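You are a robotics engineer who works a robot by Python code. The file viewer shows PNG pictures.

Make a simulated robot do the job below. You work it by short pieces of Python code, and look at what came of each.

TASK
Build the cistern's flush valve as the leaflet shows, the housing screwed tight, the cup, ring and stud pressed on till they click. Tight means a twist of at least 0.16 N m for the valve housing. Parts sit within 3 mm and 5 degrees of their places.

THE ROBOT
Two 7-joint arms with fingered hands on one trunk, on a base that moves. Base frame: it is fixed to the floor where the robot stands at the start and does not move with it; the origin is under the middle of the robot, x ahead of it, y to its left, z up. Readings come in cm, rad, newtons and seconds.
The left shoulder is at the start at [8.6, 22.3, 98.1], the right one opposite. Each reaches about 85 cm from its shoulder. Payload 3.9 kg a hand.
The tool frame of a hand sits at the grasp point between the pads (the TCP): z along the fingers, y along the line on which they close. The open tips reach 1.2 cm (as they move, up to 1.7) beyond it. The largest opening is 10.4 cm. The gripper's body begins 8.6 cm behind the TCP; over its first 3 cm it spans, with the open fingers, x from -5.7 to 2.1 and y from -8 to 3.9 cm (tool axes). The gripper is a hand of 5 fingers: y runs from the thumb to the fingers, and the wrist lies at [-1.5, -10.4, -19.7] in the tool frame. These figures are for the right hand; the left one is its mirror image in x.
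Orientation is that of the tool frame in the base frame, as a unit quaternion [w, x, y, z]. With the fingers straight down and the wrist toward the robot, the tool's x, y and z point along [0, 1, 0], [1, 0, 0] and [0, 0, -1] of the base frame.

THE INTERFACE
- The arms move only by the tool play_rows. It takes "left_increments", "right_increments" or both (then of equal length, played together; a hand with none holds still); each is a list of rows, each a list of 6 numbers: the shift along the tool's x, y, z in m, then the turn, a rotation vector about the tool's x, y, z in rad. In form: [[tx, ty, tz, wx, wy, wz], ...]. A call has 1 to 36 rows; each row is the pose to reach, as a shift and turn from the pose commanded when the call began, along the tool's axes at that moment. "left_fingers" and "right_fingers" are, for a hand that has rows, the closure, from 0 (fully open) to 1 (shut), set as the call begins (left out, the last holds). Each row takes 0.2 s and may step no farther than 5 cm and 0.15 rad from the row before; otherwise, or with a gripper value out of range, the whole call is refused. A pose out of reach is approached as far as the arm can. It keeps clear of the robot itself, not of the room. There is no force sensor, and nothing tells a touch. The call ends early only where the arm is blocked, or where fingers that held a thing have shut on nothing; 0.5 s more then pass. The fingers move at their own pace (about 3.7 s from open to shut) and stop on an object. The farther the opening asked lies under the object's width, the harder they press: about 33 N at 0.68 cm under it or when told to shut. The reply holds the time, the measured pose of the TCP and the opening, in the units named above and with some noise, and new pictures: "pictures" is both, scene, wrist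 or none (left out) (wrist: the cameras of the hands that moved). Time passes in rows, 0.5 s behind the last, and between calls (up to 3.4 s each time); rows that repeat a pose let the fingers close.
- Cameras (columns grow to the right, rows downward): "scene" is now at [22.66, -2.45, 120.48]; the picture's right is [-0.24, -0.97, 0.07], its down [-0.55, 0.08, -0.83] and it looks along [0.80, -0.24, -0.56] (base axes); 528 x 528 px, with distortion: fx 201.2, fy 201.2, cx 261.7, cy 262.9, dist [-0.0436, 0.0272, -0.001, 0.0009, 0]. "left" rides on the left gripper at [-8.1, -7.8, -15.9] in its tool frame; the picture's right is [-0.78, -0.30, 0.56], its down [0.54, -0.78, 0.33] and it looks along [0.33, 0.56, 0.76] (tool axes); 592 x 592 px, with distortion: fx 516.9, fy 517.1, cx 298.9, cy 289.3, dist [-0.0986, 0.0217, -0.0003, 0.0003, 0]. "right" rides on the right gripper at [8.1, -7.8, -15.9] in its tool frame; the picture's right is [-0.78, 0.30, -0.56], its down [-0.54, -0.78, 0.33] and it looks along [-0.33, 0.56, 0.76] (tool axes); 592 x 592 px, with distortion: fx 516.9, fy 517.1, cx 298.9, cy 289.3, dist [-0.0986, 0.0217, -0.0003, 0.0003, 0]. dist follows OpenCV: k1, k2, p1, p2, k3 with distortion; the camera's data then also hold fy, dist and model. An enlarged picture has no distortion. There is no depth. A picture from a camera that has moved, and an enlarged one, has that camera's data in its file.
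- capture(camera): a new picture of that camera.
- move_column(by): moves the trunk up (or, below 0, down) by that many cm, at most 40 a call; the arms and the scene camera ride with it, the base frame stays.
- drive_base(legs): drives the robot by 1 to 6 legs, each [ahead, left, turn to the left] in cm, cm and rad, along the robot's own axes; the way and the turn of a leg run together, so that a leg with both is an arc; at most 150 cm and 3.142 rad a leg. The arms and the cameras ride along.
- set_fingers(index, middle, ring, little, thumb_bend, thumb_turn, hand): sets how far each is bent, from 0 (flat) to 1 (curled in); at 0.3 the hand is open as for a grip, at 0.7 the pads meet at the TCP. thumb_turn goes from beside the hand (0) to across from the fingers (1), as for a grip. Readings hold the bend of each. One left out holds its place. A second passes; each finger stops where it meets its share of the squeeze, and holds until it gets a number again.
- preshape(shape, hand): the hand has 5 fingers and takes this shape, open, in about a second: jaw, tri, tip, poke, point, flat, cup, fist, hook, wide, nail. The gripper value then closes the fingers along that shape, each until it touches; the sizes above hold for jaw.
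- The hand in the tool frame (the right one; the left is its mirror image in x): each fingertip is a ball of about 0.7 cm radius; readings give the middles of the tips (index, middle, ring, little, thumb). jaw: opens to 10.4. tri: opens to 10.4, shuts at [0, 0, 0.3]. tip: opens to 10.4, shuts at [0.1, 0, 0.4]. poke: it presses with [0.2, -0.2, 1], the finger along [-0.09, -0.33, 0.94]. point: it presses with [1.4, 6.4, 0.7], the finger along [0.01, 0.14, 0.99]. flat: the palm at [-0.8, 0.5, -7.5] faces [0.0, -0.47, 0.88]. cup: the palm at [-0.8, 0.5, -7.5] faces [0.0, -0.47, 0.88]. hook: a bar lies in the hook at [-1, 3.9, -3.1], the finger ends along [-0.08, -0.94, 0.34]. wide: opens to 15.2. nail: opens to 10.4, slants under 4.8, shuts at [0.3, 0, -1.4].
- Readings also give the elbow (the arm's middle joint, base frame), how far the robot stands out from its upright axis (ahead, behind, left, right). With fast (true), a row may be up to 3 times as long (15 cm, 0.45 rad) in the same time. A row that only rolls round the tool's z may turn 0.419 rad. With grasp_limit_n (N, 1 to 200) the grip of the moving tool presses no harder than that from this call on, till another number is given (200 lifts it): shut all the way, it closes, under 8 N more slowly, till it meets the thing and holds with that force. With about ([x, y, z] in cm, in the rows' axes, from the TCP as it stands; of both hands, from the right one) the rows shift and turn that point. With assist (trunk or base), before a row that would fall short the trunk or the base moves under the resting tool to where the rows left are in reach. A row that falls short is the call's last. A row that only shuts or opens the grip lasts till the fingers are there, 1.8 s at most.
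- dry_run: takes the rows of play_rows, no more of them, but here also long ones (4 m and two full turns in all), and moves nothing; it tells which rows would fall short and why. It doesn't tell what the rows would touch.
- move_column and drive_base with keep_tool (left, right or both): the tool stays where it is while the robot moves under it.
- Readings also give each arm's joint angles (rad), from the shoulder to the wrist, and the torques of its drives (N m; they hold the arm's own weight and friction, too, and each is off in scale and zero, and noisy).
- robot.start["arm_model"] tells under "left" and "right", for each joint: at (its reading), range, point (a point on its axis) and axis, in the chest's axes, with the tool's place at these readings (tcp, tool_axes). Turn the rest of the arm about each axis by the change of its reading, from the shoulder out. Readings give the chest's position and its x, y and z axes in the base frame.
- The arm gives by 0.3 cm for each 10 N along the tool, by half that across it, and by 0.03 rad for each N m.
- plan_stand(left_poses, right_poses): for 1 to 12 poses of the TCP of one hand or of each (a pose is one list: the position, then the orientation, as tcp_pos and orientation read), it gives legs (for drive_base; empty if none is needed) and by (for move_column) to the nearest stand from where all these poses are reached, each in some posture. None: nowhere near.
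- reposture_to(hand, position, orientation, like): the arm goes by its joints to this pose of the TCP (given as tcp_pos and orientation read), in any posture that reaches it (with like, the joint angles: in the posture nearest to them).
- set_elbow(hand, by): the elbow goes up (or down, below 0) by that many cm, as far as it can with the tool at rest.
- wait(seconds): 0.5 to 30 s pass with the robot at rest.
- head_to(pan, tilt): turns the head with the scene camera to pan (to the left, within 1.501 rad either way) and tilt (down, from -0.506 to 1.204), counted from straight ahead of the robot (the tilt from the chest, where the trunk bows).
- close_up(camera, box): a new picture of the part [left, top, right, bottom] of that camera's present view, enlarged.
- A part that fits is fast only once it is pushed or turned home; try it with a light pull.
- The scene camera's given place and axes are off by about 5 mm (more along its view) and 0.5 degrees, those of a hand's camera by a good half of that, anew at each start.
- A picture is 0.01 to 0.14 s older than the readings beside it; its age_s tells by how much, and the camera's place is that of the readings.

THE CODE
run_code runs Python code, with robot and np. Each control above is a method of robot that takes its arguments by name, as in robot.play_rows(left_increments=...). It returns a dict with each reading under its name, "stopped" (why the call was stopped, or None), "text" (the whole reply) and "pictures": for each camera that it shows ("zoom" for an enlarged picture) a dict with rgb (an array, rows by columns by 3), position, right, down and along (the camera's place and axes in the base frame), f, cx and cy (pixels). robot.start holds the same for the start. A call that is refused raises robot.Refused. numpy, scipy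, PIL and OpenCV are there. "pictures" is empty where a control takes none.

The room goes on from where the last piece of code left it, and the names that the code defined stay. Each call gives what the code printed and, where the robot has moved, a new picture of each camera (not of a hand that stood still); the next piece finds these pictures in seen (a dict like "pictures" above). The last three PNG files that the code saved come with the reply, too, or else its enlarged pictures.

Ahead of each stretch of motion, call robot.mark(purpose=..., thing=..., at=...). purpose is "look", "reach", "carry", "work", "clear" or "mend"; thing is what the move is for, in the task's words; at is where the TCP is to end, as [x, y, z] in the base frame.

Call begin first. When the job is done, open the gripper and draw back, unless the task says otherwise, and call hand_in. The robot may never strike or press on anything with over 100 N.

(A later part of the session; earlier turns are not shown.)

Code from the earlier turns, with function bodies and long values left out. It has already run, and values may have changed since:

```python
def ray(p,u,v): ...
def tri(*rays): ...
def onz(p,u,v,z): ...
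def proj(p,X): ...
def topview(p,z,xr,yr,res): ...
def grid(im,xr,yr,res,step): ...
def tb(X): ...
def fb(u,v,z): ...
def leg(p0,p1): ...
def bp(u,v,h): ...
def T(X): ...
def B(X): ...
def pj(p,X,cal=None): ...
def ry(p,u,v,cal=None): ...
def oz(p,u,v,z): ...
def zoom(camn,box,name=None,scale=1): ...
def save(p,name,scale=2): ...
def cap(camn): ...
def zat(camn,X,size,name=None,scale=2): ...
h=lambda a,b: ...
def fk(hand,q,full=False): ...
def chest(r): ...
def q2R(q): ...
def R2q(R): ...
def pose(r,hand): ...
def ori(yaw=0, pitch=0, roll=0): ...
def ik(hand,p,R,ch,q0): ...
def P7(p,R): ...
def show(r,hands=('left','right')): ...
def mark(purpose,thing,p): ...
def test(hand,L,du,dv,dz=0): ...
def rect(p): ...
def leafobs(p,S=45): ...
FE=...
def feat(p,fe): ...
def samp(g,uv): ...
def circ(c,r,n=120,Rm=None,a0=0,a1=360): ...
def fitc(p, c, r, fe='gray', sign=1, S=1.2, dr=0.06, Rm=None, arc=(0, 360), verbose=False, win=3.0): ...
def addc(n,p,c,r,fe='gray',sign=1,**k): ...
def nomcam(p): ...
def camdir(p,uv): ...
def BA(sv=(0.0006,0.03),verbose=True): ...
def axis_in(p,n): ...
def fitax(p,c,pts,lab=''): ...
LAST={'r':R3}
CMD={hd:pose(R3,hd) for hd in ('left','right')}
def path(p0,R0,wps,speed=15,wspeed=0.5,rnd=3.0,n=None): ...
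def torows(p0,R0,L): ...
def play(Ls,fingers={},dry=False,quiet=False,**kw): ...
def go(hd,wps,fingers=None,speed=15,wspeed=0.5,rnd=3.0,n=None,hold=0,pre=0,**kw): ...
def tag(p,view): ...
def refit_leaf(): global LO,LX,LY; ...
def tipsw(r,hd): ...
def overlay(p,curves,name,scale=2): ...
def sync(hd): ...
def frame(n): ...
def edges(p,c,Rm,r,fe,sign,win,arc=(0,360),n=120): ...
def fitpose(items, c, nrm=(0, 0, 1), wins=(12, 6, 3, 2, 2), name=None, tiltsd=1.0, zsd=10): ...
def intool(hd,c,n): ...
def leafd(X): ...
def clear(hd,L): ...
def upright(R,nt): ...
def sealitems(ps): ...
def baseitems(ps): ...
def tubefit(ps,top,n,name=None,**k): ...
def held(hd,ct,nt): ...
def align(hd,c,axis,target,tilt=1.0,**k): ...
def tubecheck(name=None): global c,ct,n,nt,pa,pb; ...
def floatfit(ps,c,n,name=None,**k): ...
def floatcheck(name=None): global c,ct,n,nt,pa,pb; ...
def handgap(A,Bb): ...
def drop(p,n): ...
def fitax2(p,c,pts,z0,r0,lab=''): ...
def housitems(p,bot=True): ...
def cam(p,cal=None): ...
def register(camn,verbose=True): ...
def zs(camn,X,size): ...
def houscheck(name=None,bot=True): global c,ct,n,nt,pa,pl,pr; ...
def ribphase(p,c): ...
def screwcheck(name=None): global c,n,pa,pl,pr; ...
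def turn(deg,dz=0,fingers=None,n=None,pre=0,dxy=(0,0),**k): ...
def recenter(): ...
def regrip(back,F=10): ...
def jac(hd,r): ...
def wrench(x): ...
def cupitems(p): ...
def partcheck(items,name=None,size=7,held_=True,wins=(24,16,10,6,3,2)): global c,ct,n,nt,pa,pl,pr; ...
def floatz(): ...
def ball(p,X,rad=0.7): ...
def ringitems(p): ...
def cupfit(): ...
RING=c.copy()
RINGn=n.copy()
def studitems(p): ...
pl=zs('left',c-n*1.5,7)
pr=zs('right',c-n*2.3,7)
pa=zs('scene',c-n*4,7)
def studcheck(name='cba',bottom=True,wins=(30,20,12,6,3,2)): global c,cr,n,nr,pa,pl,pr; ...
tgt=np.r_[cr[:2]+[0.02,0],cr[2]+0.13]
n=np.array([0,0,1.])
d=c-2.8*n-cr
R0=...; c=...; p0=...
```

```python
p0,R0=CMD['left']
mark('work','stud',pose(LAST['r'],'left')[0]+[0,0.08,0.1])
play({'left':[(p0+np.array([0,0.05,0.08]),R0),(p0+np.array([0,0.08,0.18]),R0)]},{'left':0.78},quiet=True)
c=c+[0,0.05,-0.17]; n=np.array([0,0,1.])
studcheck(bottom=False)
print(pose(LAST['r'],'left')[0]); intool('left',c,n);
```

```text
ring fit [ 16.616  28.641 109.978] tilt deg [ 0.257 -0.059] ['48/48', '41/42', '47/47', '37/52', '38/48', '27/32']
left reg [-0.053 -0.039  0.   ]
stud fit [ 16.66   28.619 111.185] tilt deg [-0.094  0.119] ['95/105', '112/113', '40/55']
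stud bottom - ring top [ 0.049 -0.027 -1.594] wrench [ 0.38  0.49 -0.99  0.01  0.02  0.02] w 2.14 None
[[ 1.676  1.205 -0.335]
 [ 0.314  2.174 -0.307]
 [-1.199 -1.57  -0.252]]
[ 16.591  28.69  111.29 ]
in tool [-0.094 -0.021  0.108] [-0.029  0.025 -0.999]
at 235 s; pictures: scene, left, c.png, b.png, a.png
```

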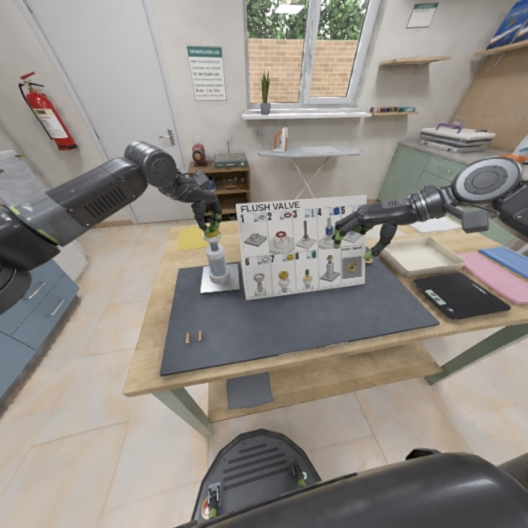

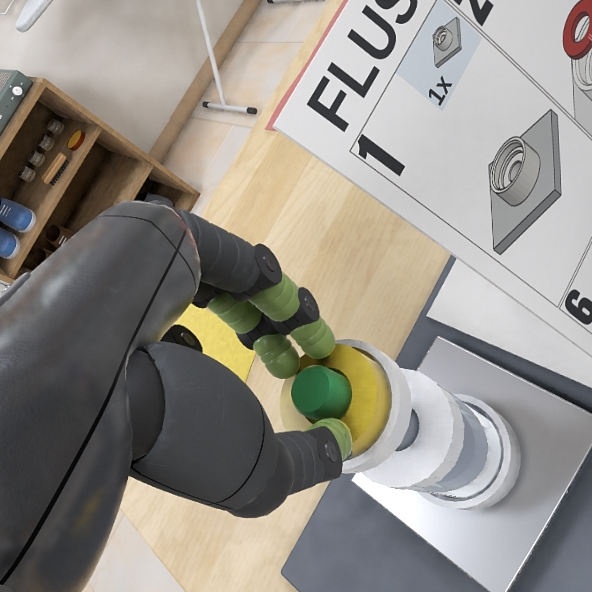

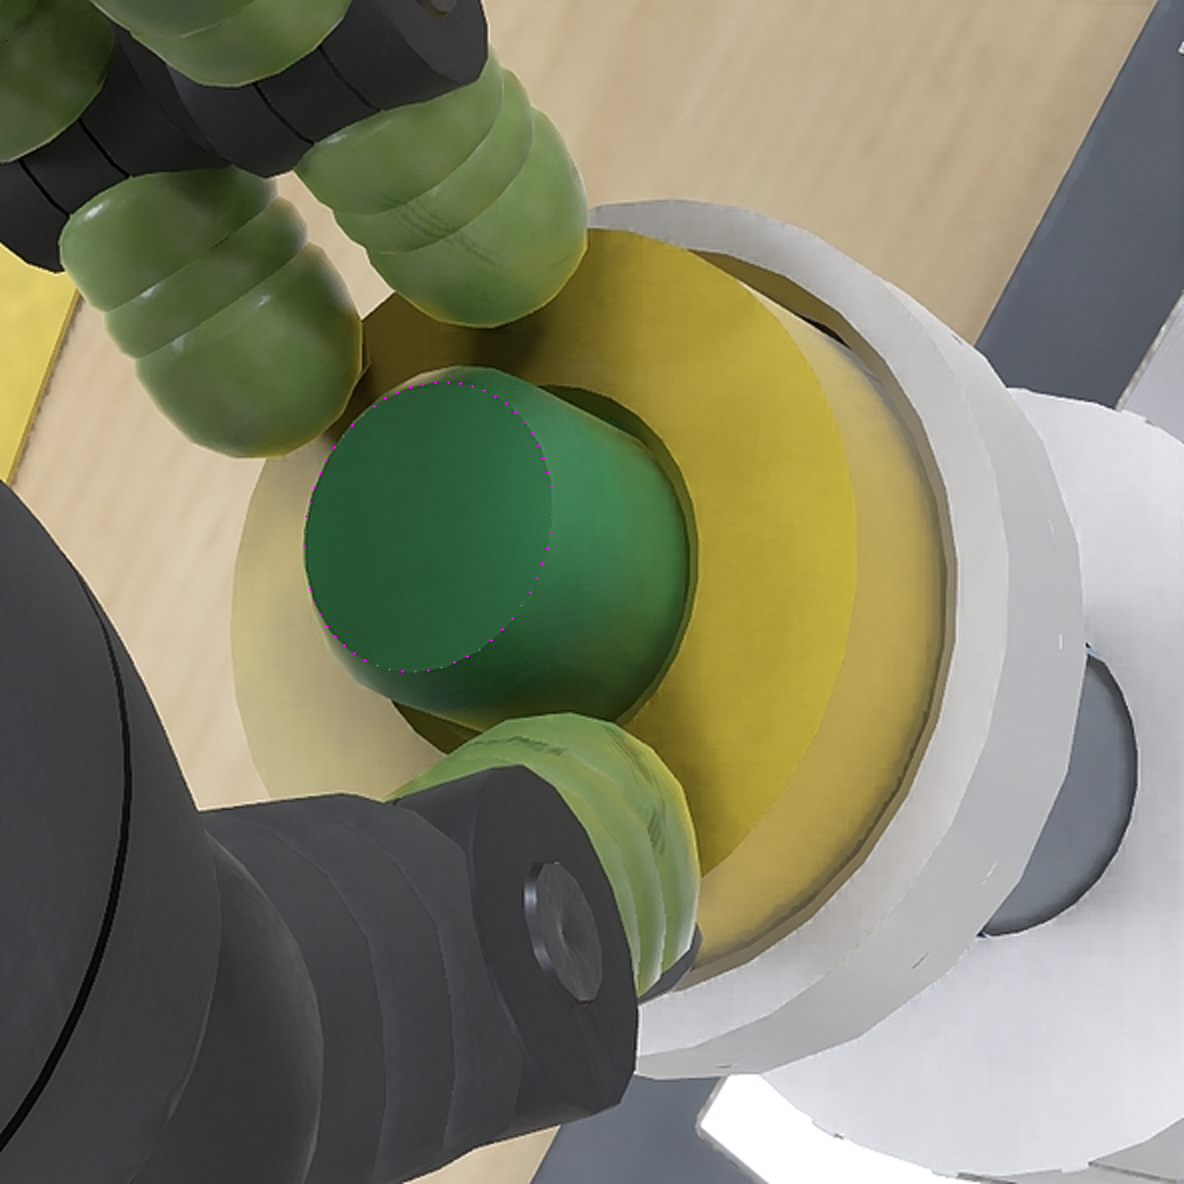

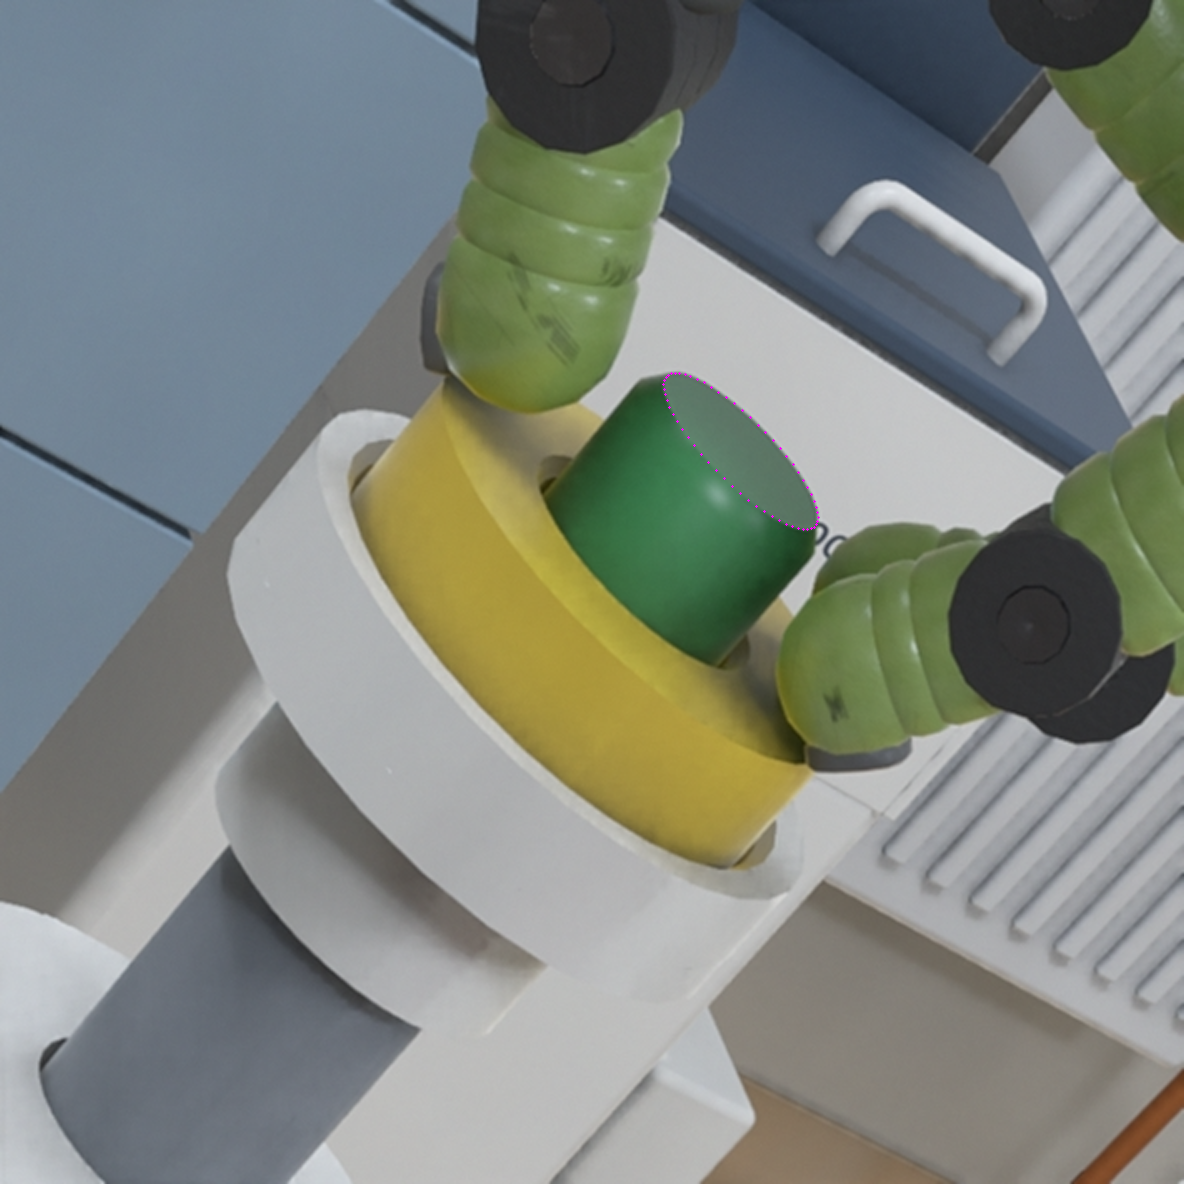

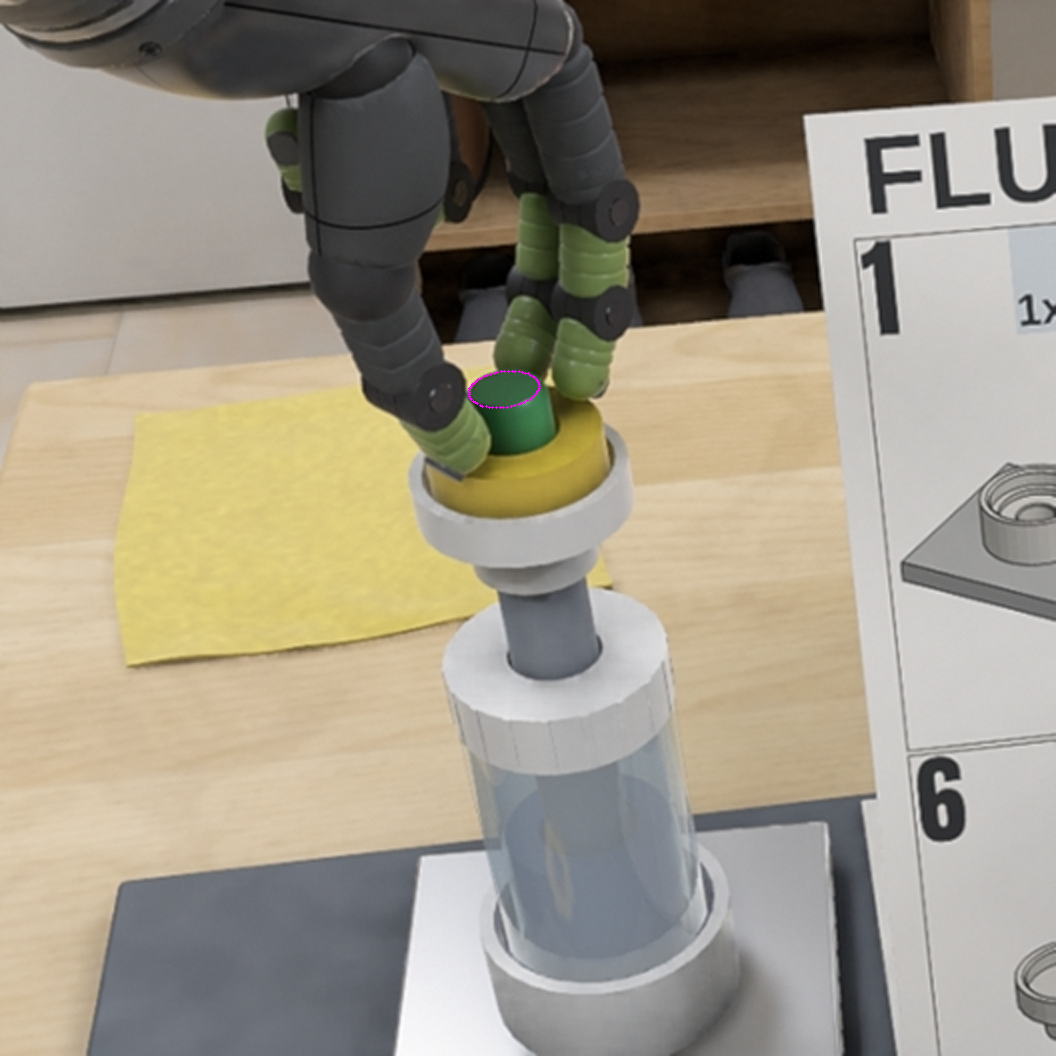

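```python
p0,R0=CMD['left']
p1=p0+np.array([0.02,0.0,0.24])
mark('work','stud',pose(LAST['r'],'left')[0]+[0,0,0.0])
play({'left':[(p1,R0)]},quiet=True)
studcheck(bottom=False,name=None,wins=(12,6,3,2))
play({'left':[(p1,R0)]},{'left':1.0},quiet=True,grasp_limit_n=18)
studcheck(bottom=False)
print(pose(LAST['r'],'left')[0]); intool('left',c,n);
```

```text
ring fit [ 16.591  28.538 109.984] tilt deg [ 0.316 -0.435] ['51/52', '39/39', '47/47', '39/43', '43/49', '40/41']
left reg [ 0.    -0.064 -0.   ]
stud fit [ 16.609  28.542 111.175] tilt deg [-0.219 -0.532] ['87/107', '109/113', '47/57']
stud bottom - ring top [ 0.029  0.03  -1.61 ] wrench [-0.3  -0.55  0.68  0.03  0.05  0.12] w 2.16 None
[[ 1.701  1.217  0.035]
 [ 0.339  2.186  0.063]
 [-1.141 -1.495  0.11 ]]
ring fit [ 16.646  28.633 109.993] tilt deg [ 0.464 -0.178] ['49/51', '37/40', '42/43', '32/38', '44/49', '38/39']
left reg [-0.001 -0.064 -0.   ]
stud fit [ 16.731  28.681 111.161] tilt deg [ 1.087 -0.722] ['59/81', '56/56', '29/55']
stud bottom - ring top [ 0.032  0.083 -1.631] wrench [ 0.11  0.18 -1.93  0.01  0.03 -0.01] w 0.84 None
[[ 1.252  0.406  0.173]
 [-0.115  1.481  0.061]
 [-0.882 -0.991  0.187]]
[ 16.619  28.679 111.66 ]
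in tool [-0.075  0.053  0.503] [-0.054  0.024 -0.998]
at 237 s; pictures: scene, left, c.png, b.png, a.png
```

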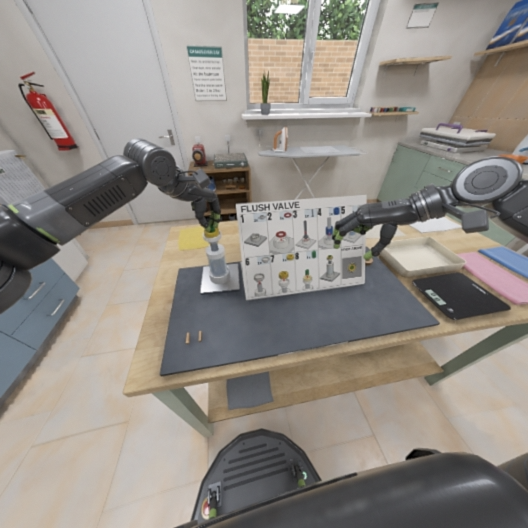

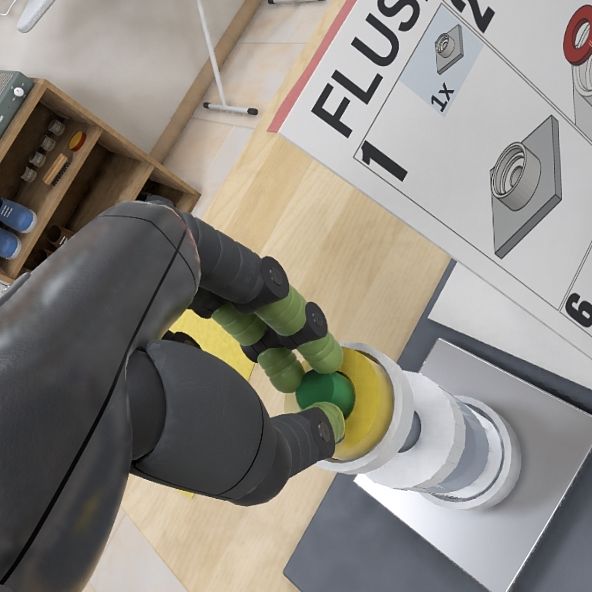

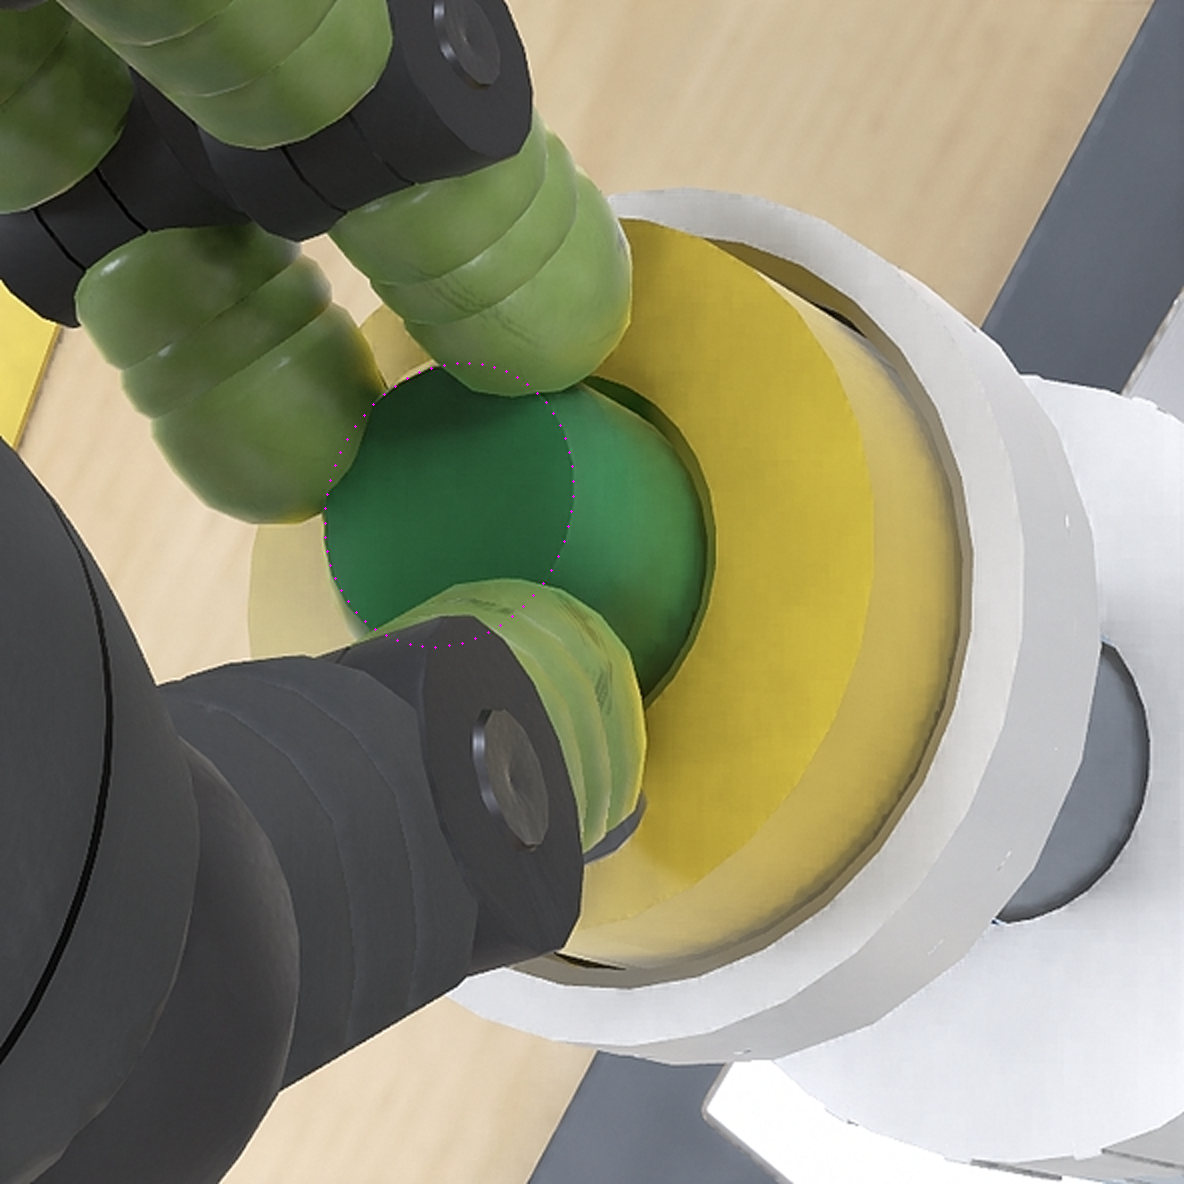

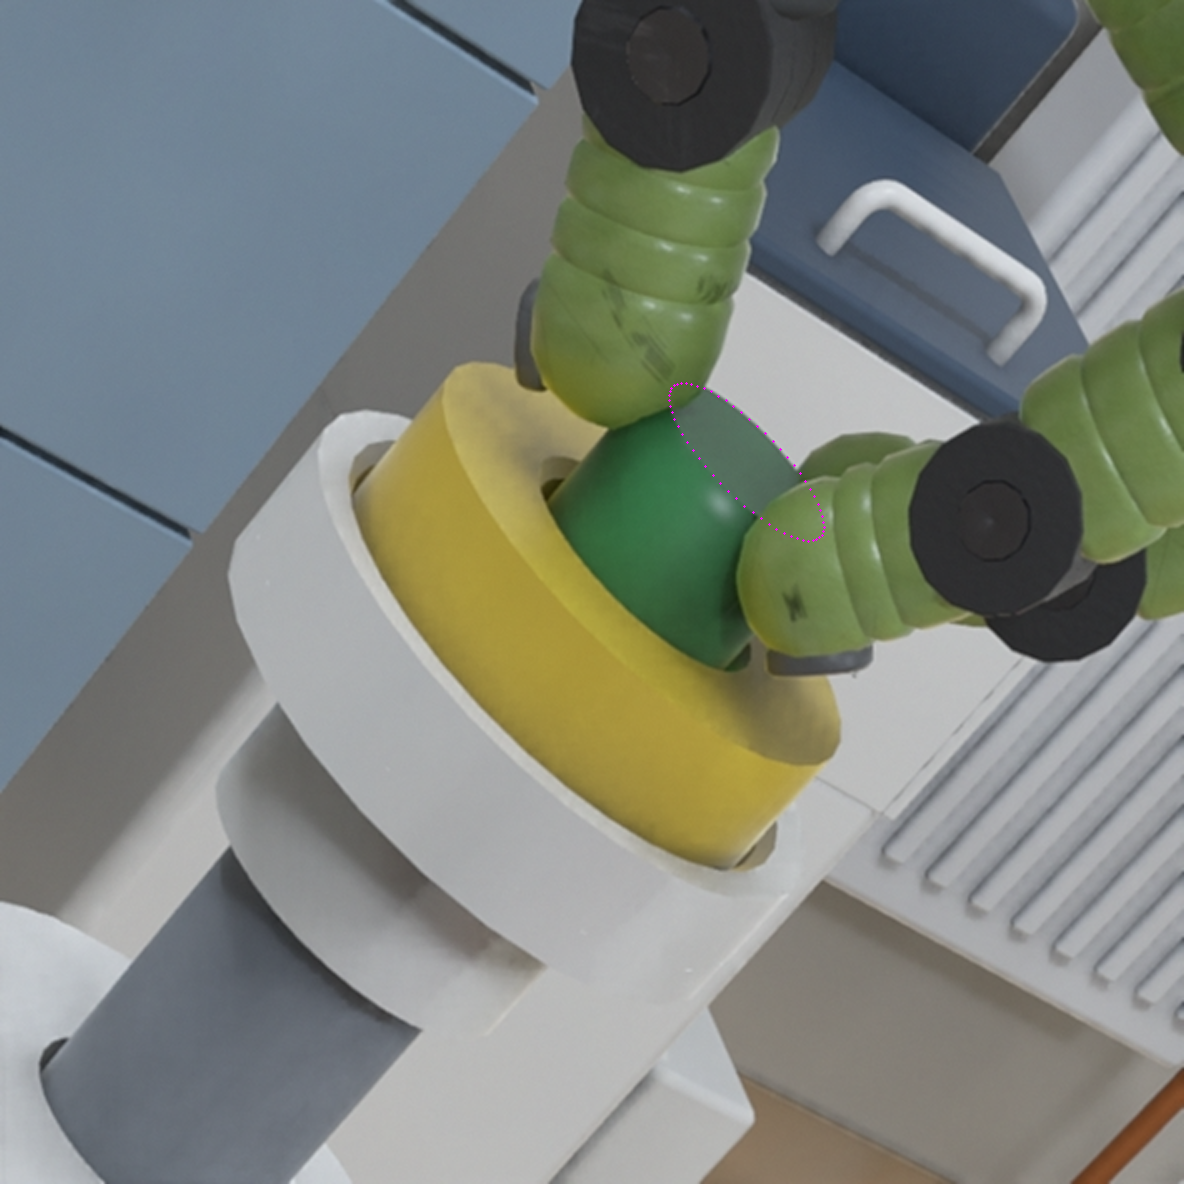

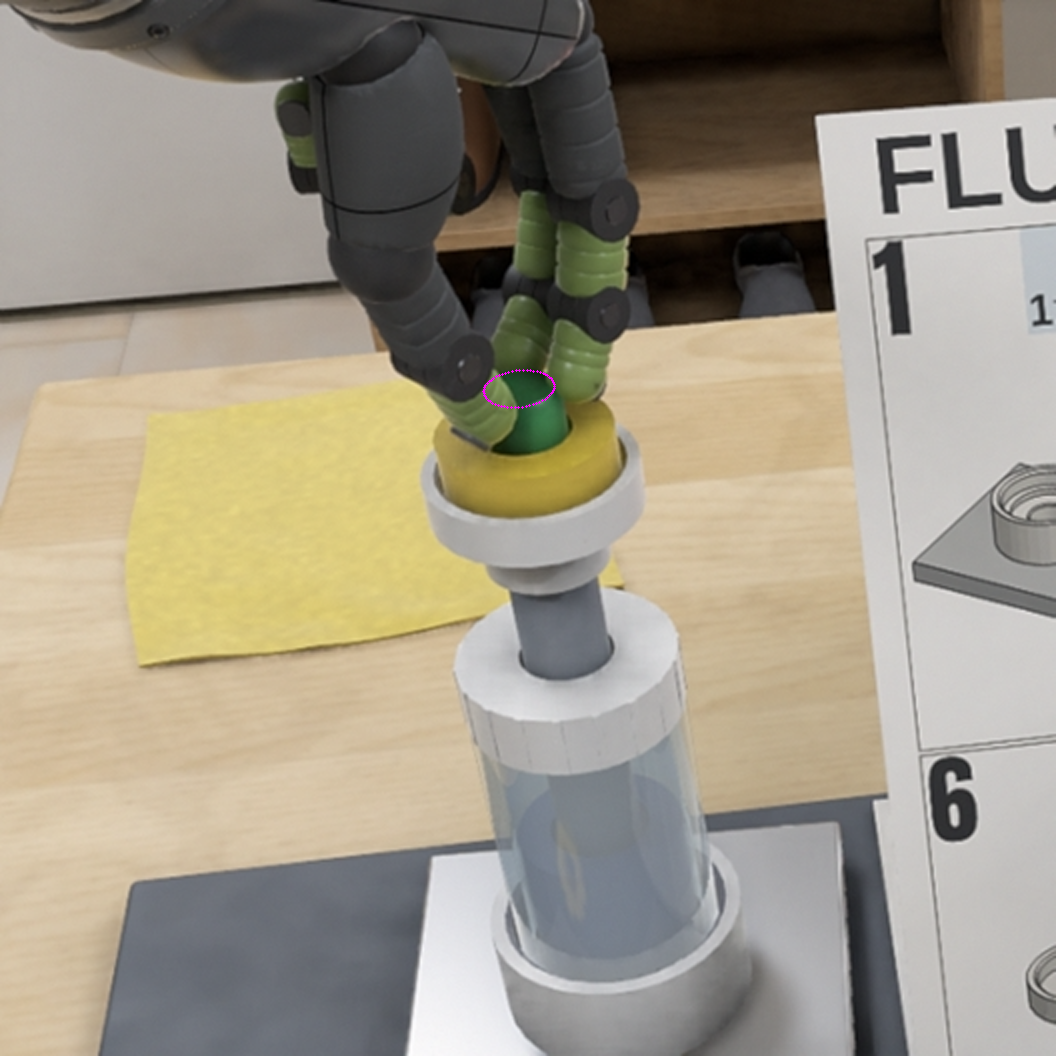

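```python
p0,R0=CMD['left']
mark('work','stud',pose(LAST['r'],'left')[0]+[0,0,-0.3])
play({'left':[(p0+np.array([0,0,-d]),R0) for d in (0.2,0.45,0.7,0.9,1.05)]},quiet=True)
c=c+[0,0,-0.12]; n=np.array([0,0,1.])
studcheck(bottom=False,wins=(16,10,6,3,2))
print(pose(LAST['r'],'left')[0]); intool('left',c,n);
```

```text
ring fit [ 16.746  28.631 109.992] tilt deg [ 0.738 -0.068] ['55/57', '41/43', '46/48', '49/49', '46/48', '35/37']
left reg [0.016 0.003 0.   ]
stud fit [ 16.769  28.59  111.084] tilt deg [0.155 0.354] ['80/90', '66/66', '27/52']
stud bottom - ring top [ 0.015 -0.058 -1.708] wrench [  0.7    0.94 -13.38   0.01   0.02   0.01] w 1.07 None
[[ 1.163  0.5    0.064]
 [-0.218  1.602  0.131]
 [-1.026 -1.065 -0.006]]
[ 16.565  28.679 111.46 ]
in tool [-0.206  0.03   0.384] [-0.031  0.043 -0.999]
at 239 s; pictures: scene, left, c.png, b.png, a.png
```

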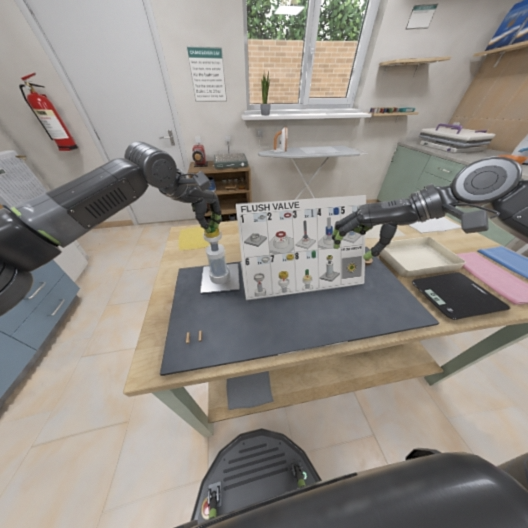

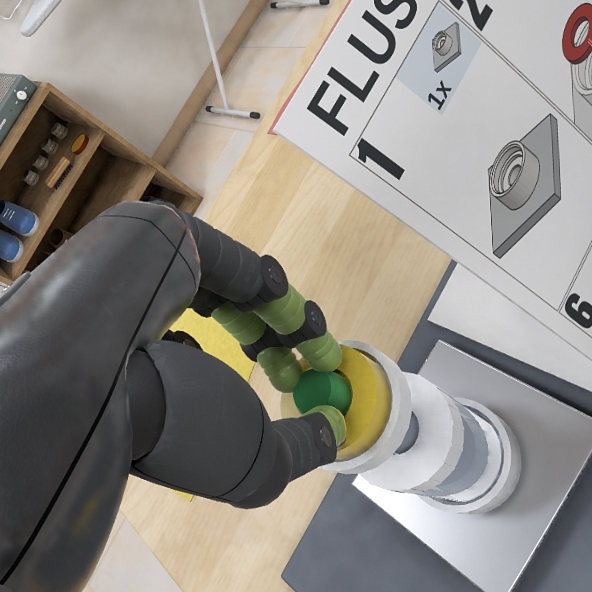

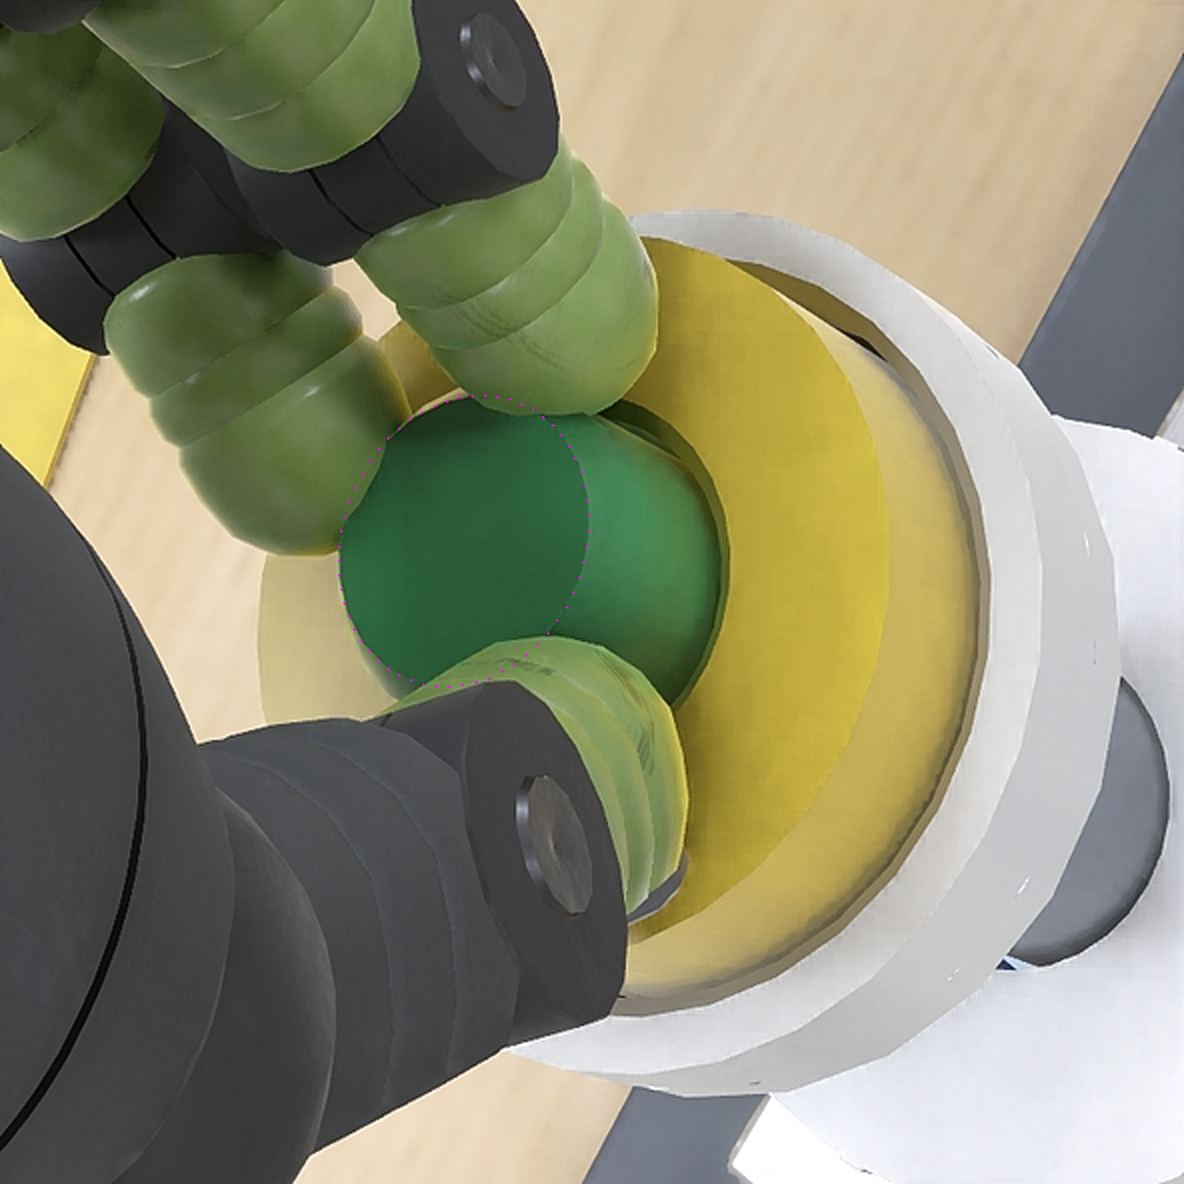

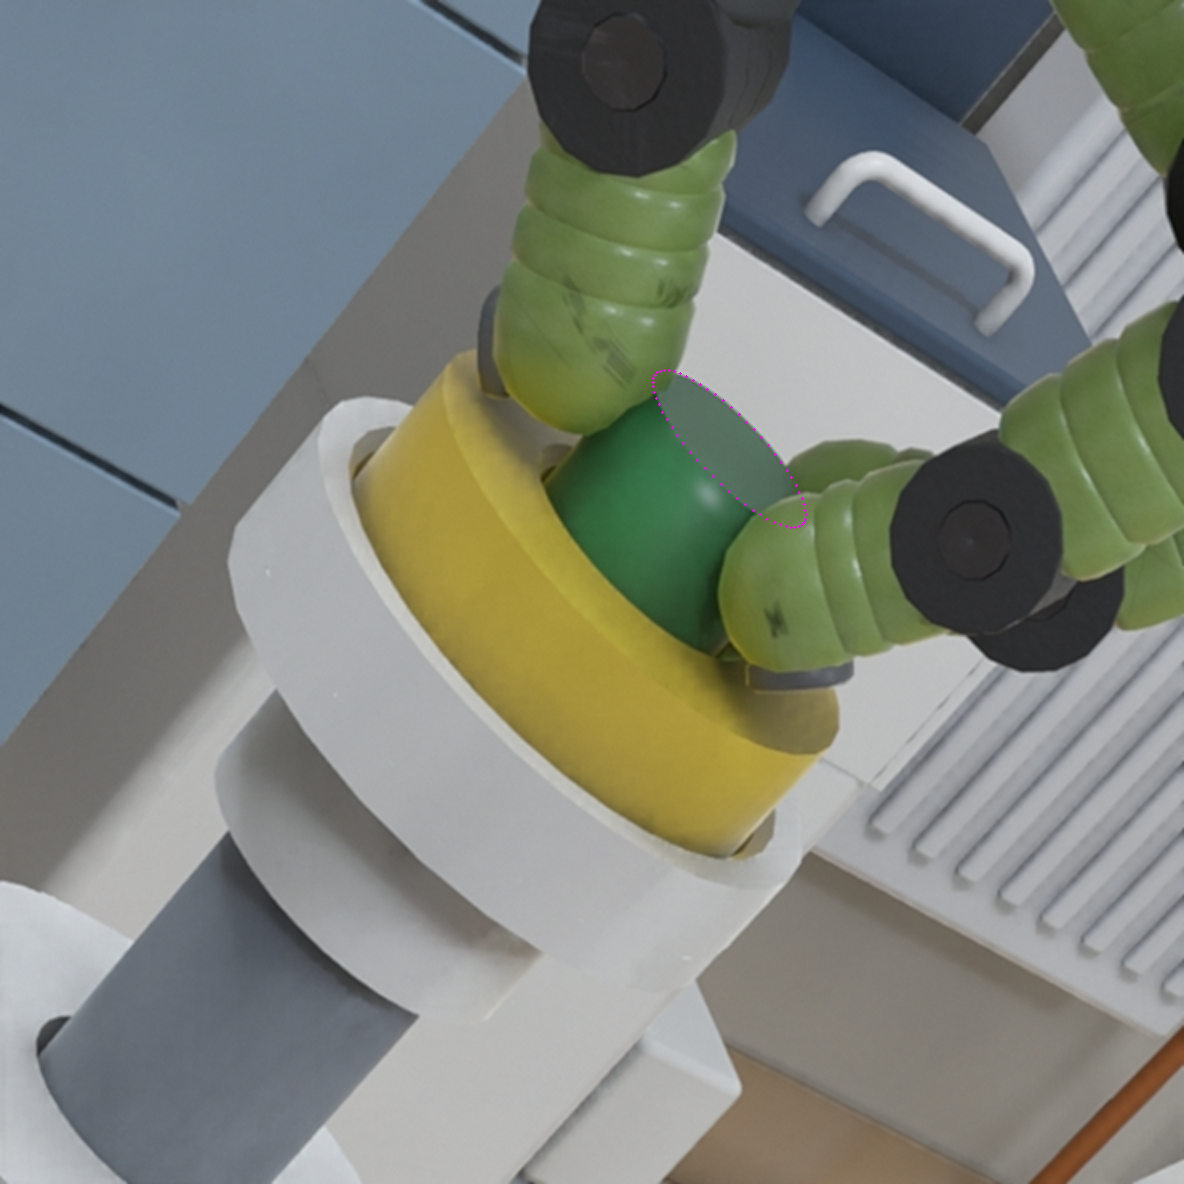

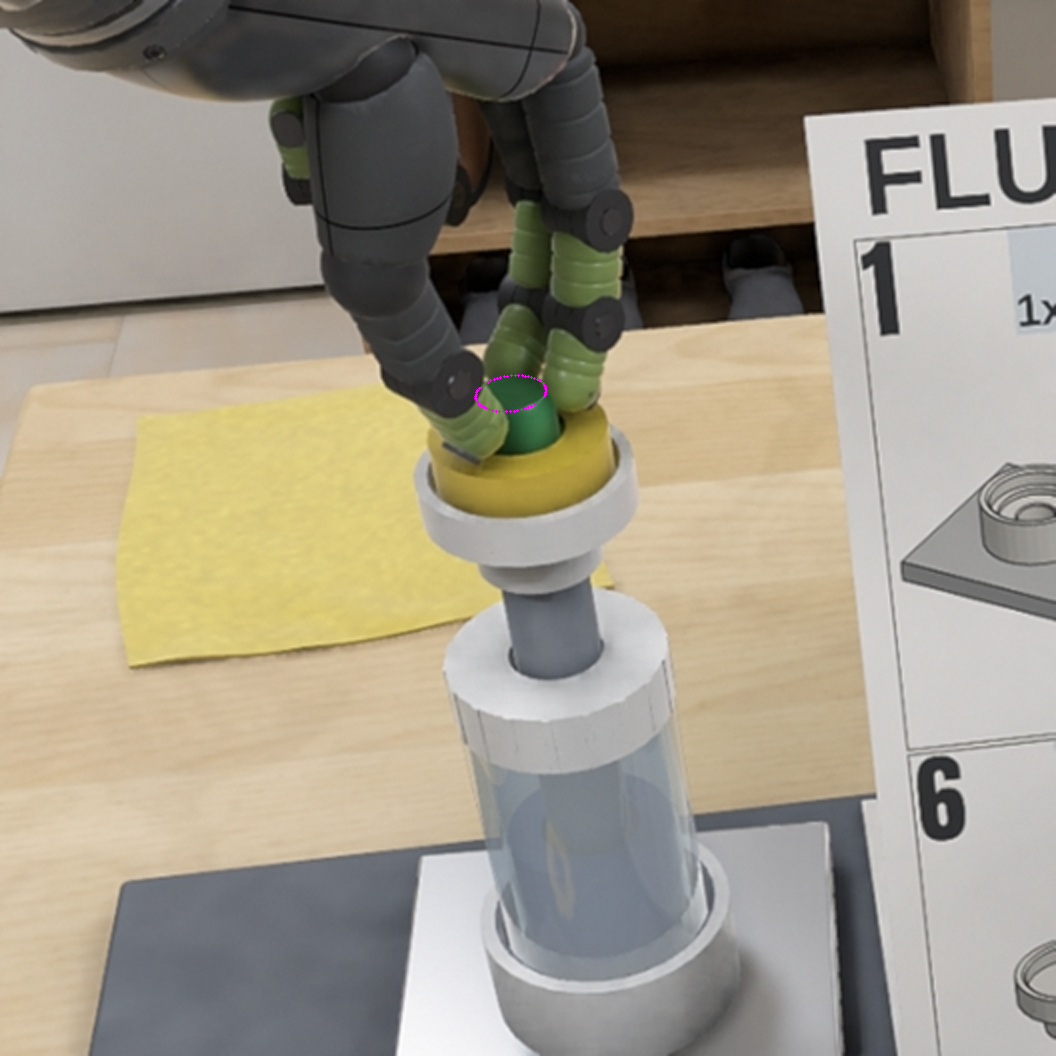

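```python
p0,R0=CMD['left']
mark('work','stud',pose(LAST['r'],'left')[0]+[0,0,0.4])
play({'left':[(p0+np.array([-0.03,0,d]),R0) for d in (-0.1,-0.2)]},quiet=True)
studcheck(bottom=False,name=None,wins=(16,10,6,3,2))
play({'left':[(p0+np.array([-0.03,0,d]),R0) for d in (0.15,0.55,0.95,1.2,1.35)]},quiet=True)
c=c+[-0.05,0,0.2]; n=np.array([0,0,1.]); RING0=RING.copy(); RING=RING+[0.05,0.08,0.2]
floatz()
studcheck(bottom=False,wins=(30,20,10,6,3,2))
print(pose(LAST['r'],'left')[0]); floatz();
```

```text
ring fit [ 16.749  28.673 110.   ] tilt deg [0.738 0.079] ['56/57', '38/38', '48/48', '42/43', '47/48', '36/38']
left reg [ 0.004 -0.092 -0.   ]
stud fit [ 16.75   28.7   111.076] tilt deg [ 0.228 -0.059] ['61/80', '63/63', '47/53']
stud bottom - ring top [-0.01   0.03  -1.724] wrench [  0.9    1.64 -16.06   0.03   0.01   0.01] w 1.0 None
[[ 1.123  0.392  0.042]
 [-0.201  1.505  0.133]
 [-1.014 -1.16  -0.01 ]]
right float top z 96.88 score 3.6
scene float top z 96.98 score 6.5
ring fit [ 16.703  28.608 109.996] tilt deg [ 0.451 -0.062] ['55/55', '36/37', '44/44', '57/58', '46/49', '36/37']
left reg [ 0.004 -0.025  0.   ]
stud fit [ 16.599  29.169 110.571] tilt deg [-6.082 19.32 ] ['24/50', '80/92', '37/55']
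stud bottom - ring top [ 0.176 -0.33  -2.065] wrench [ 0.47  0.75 -3.89 -0.01 -0.   -0.04] w 0.7 None
[[ 0.963 -0.17   1.262]
 [-0.138  1.107  1.071]
 [-0.471 -1.134  1.271]]
[ 16.508  28.885 112.08 ]
right float top z 96.96 score 13.9
scene float top z 96.98 score 6.8
at 241 s; pictures: scene, left, c.png, b.png, a.png
```

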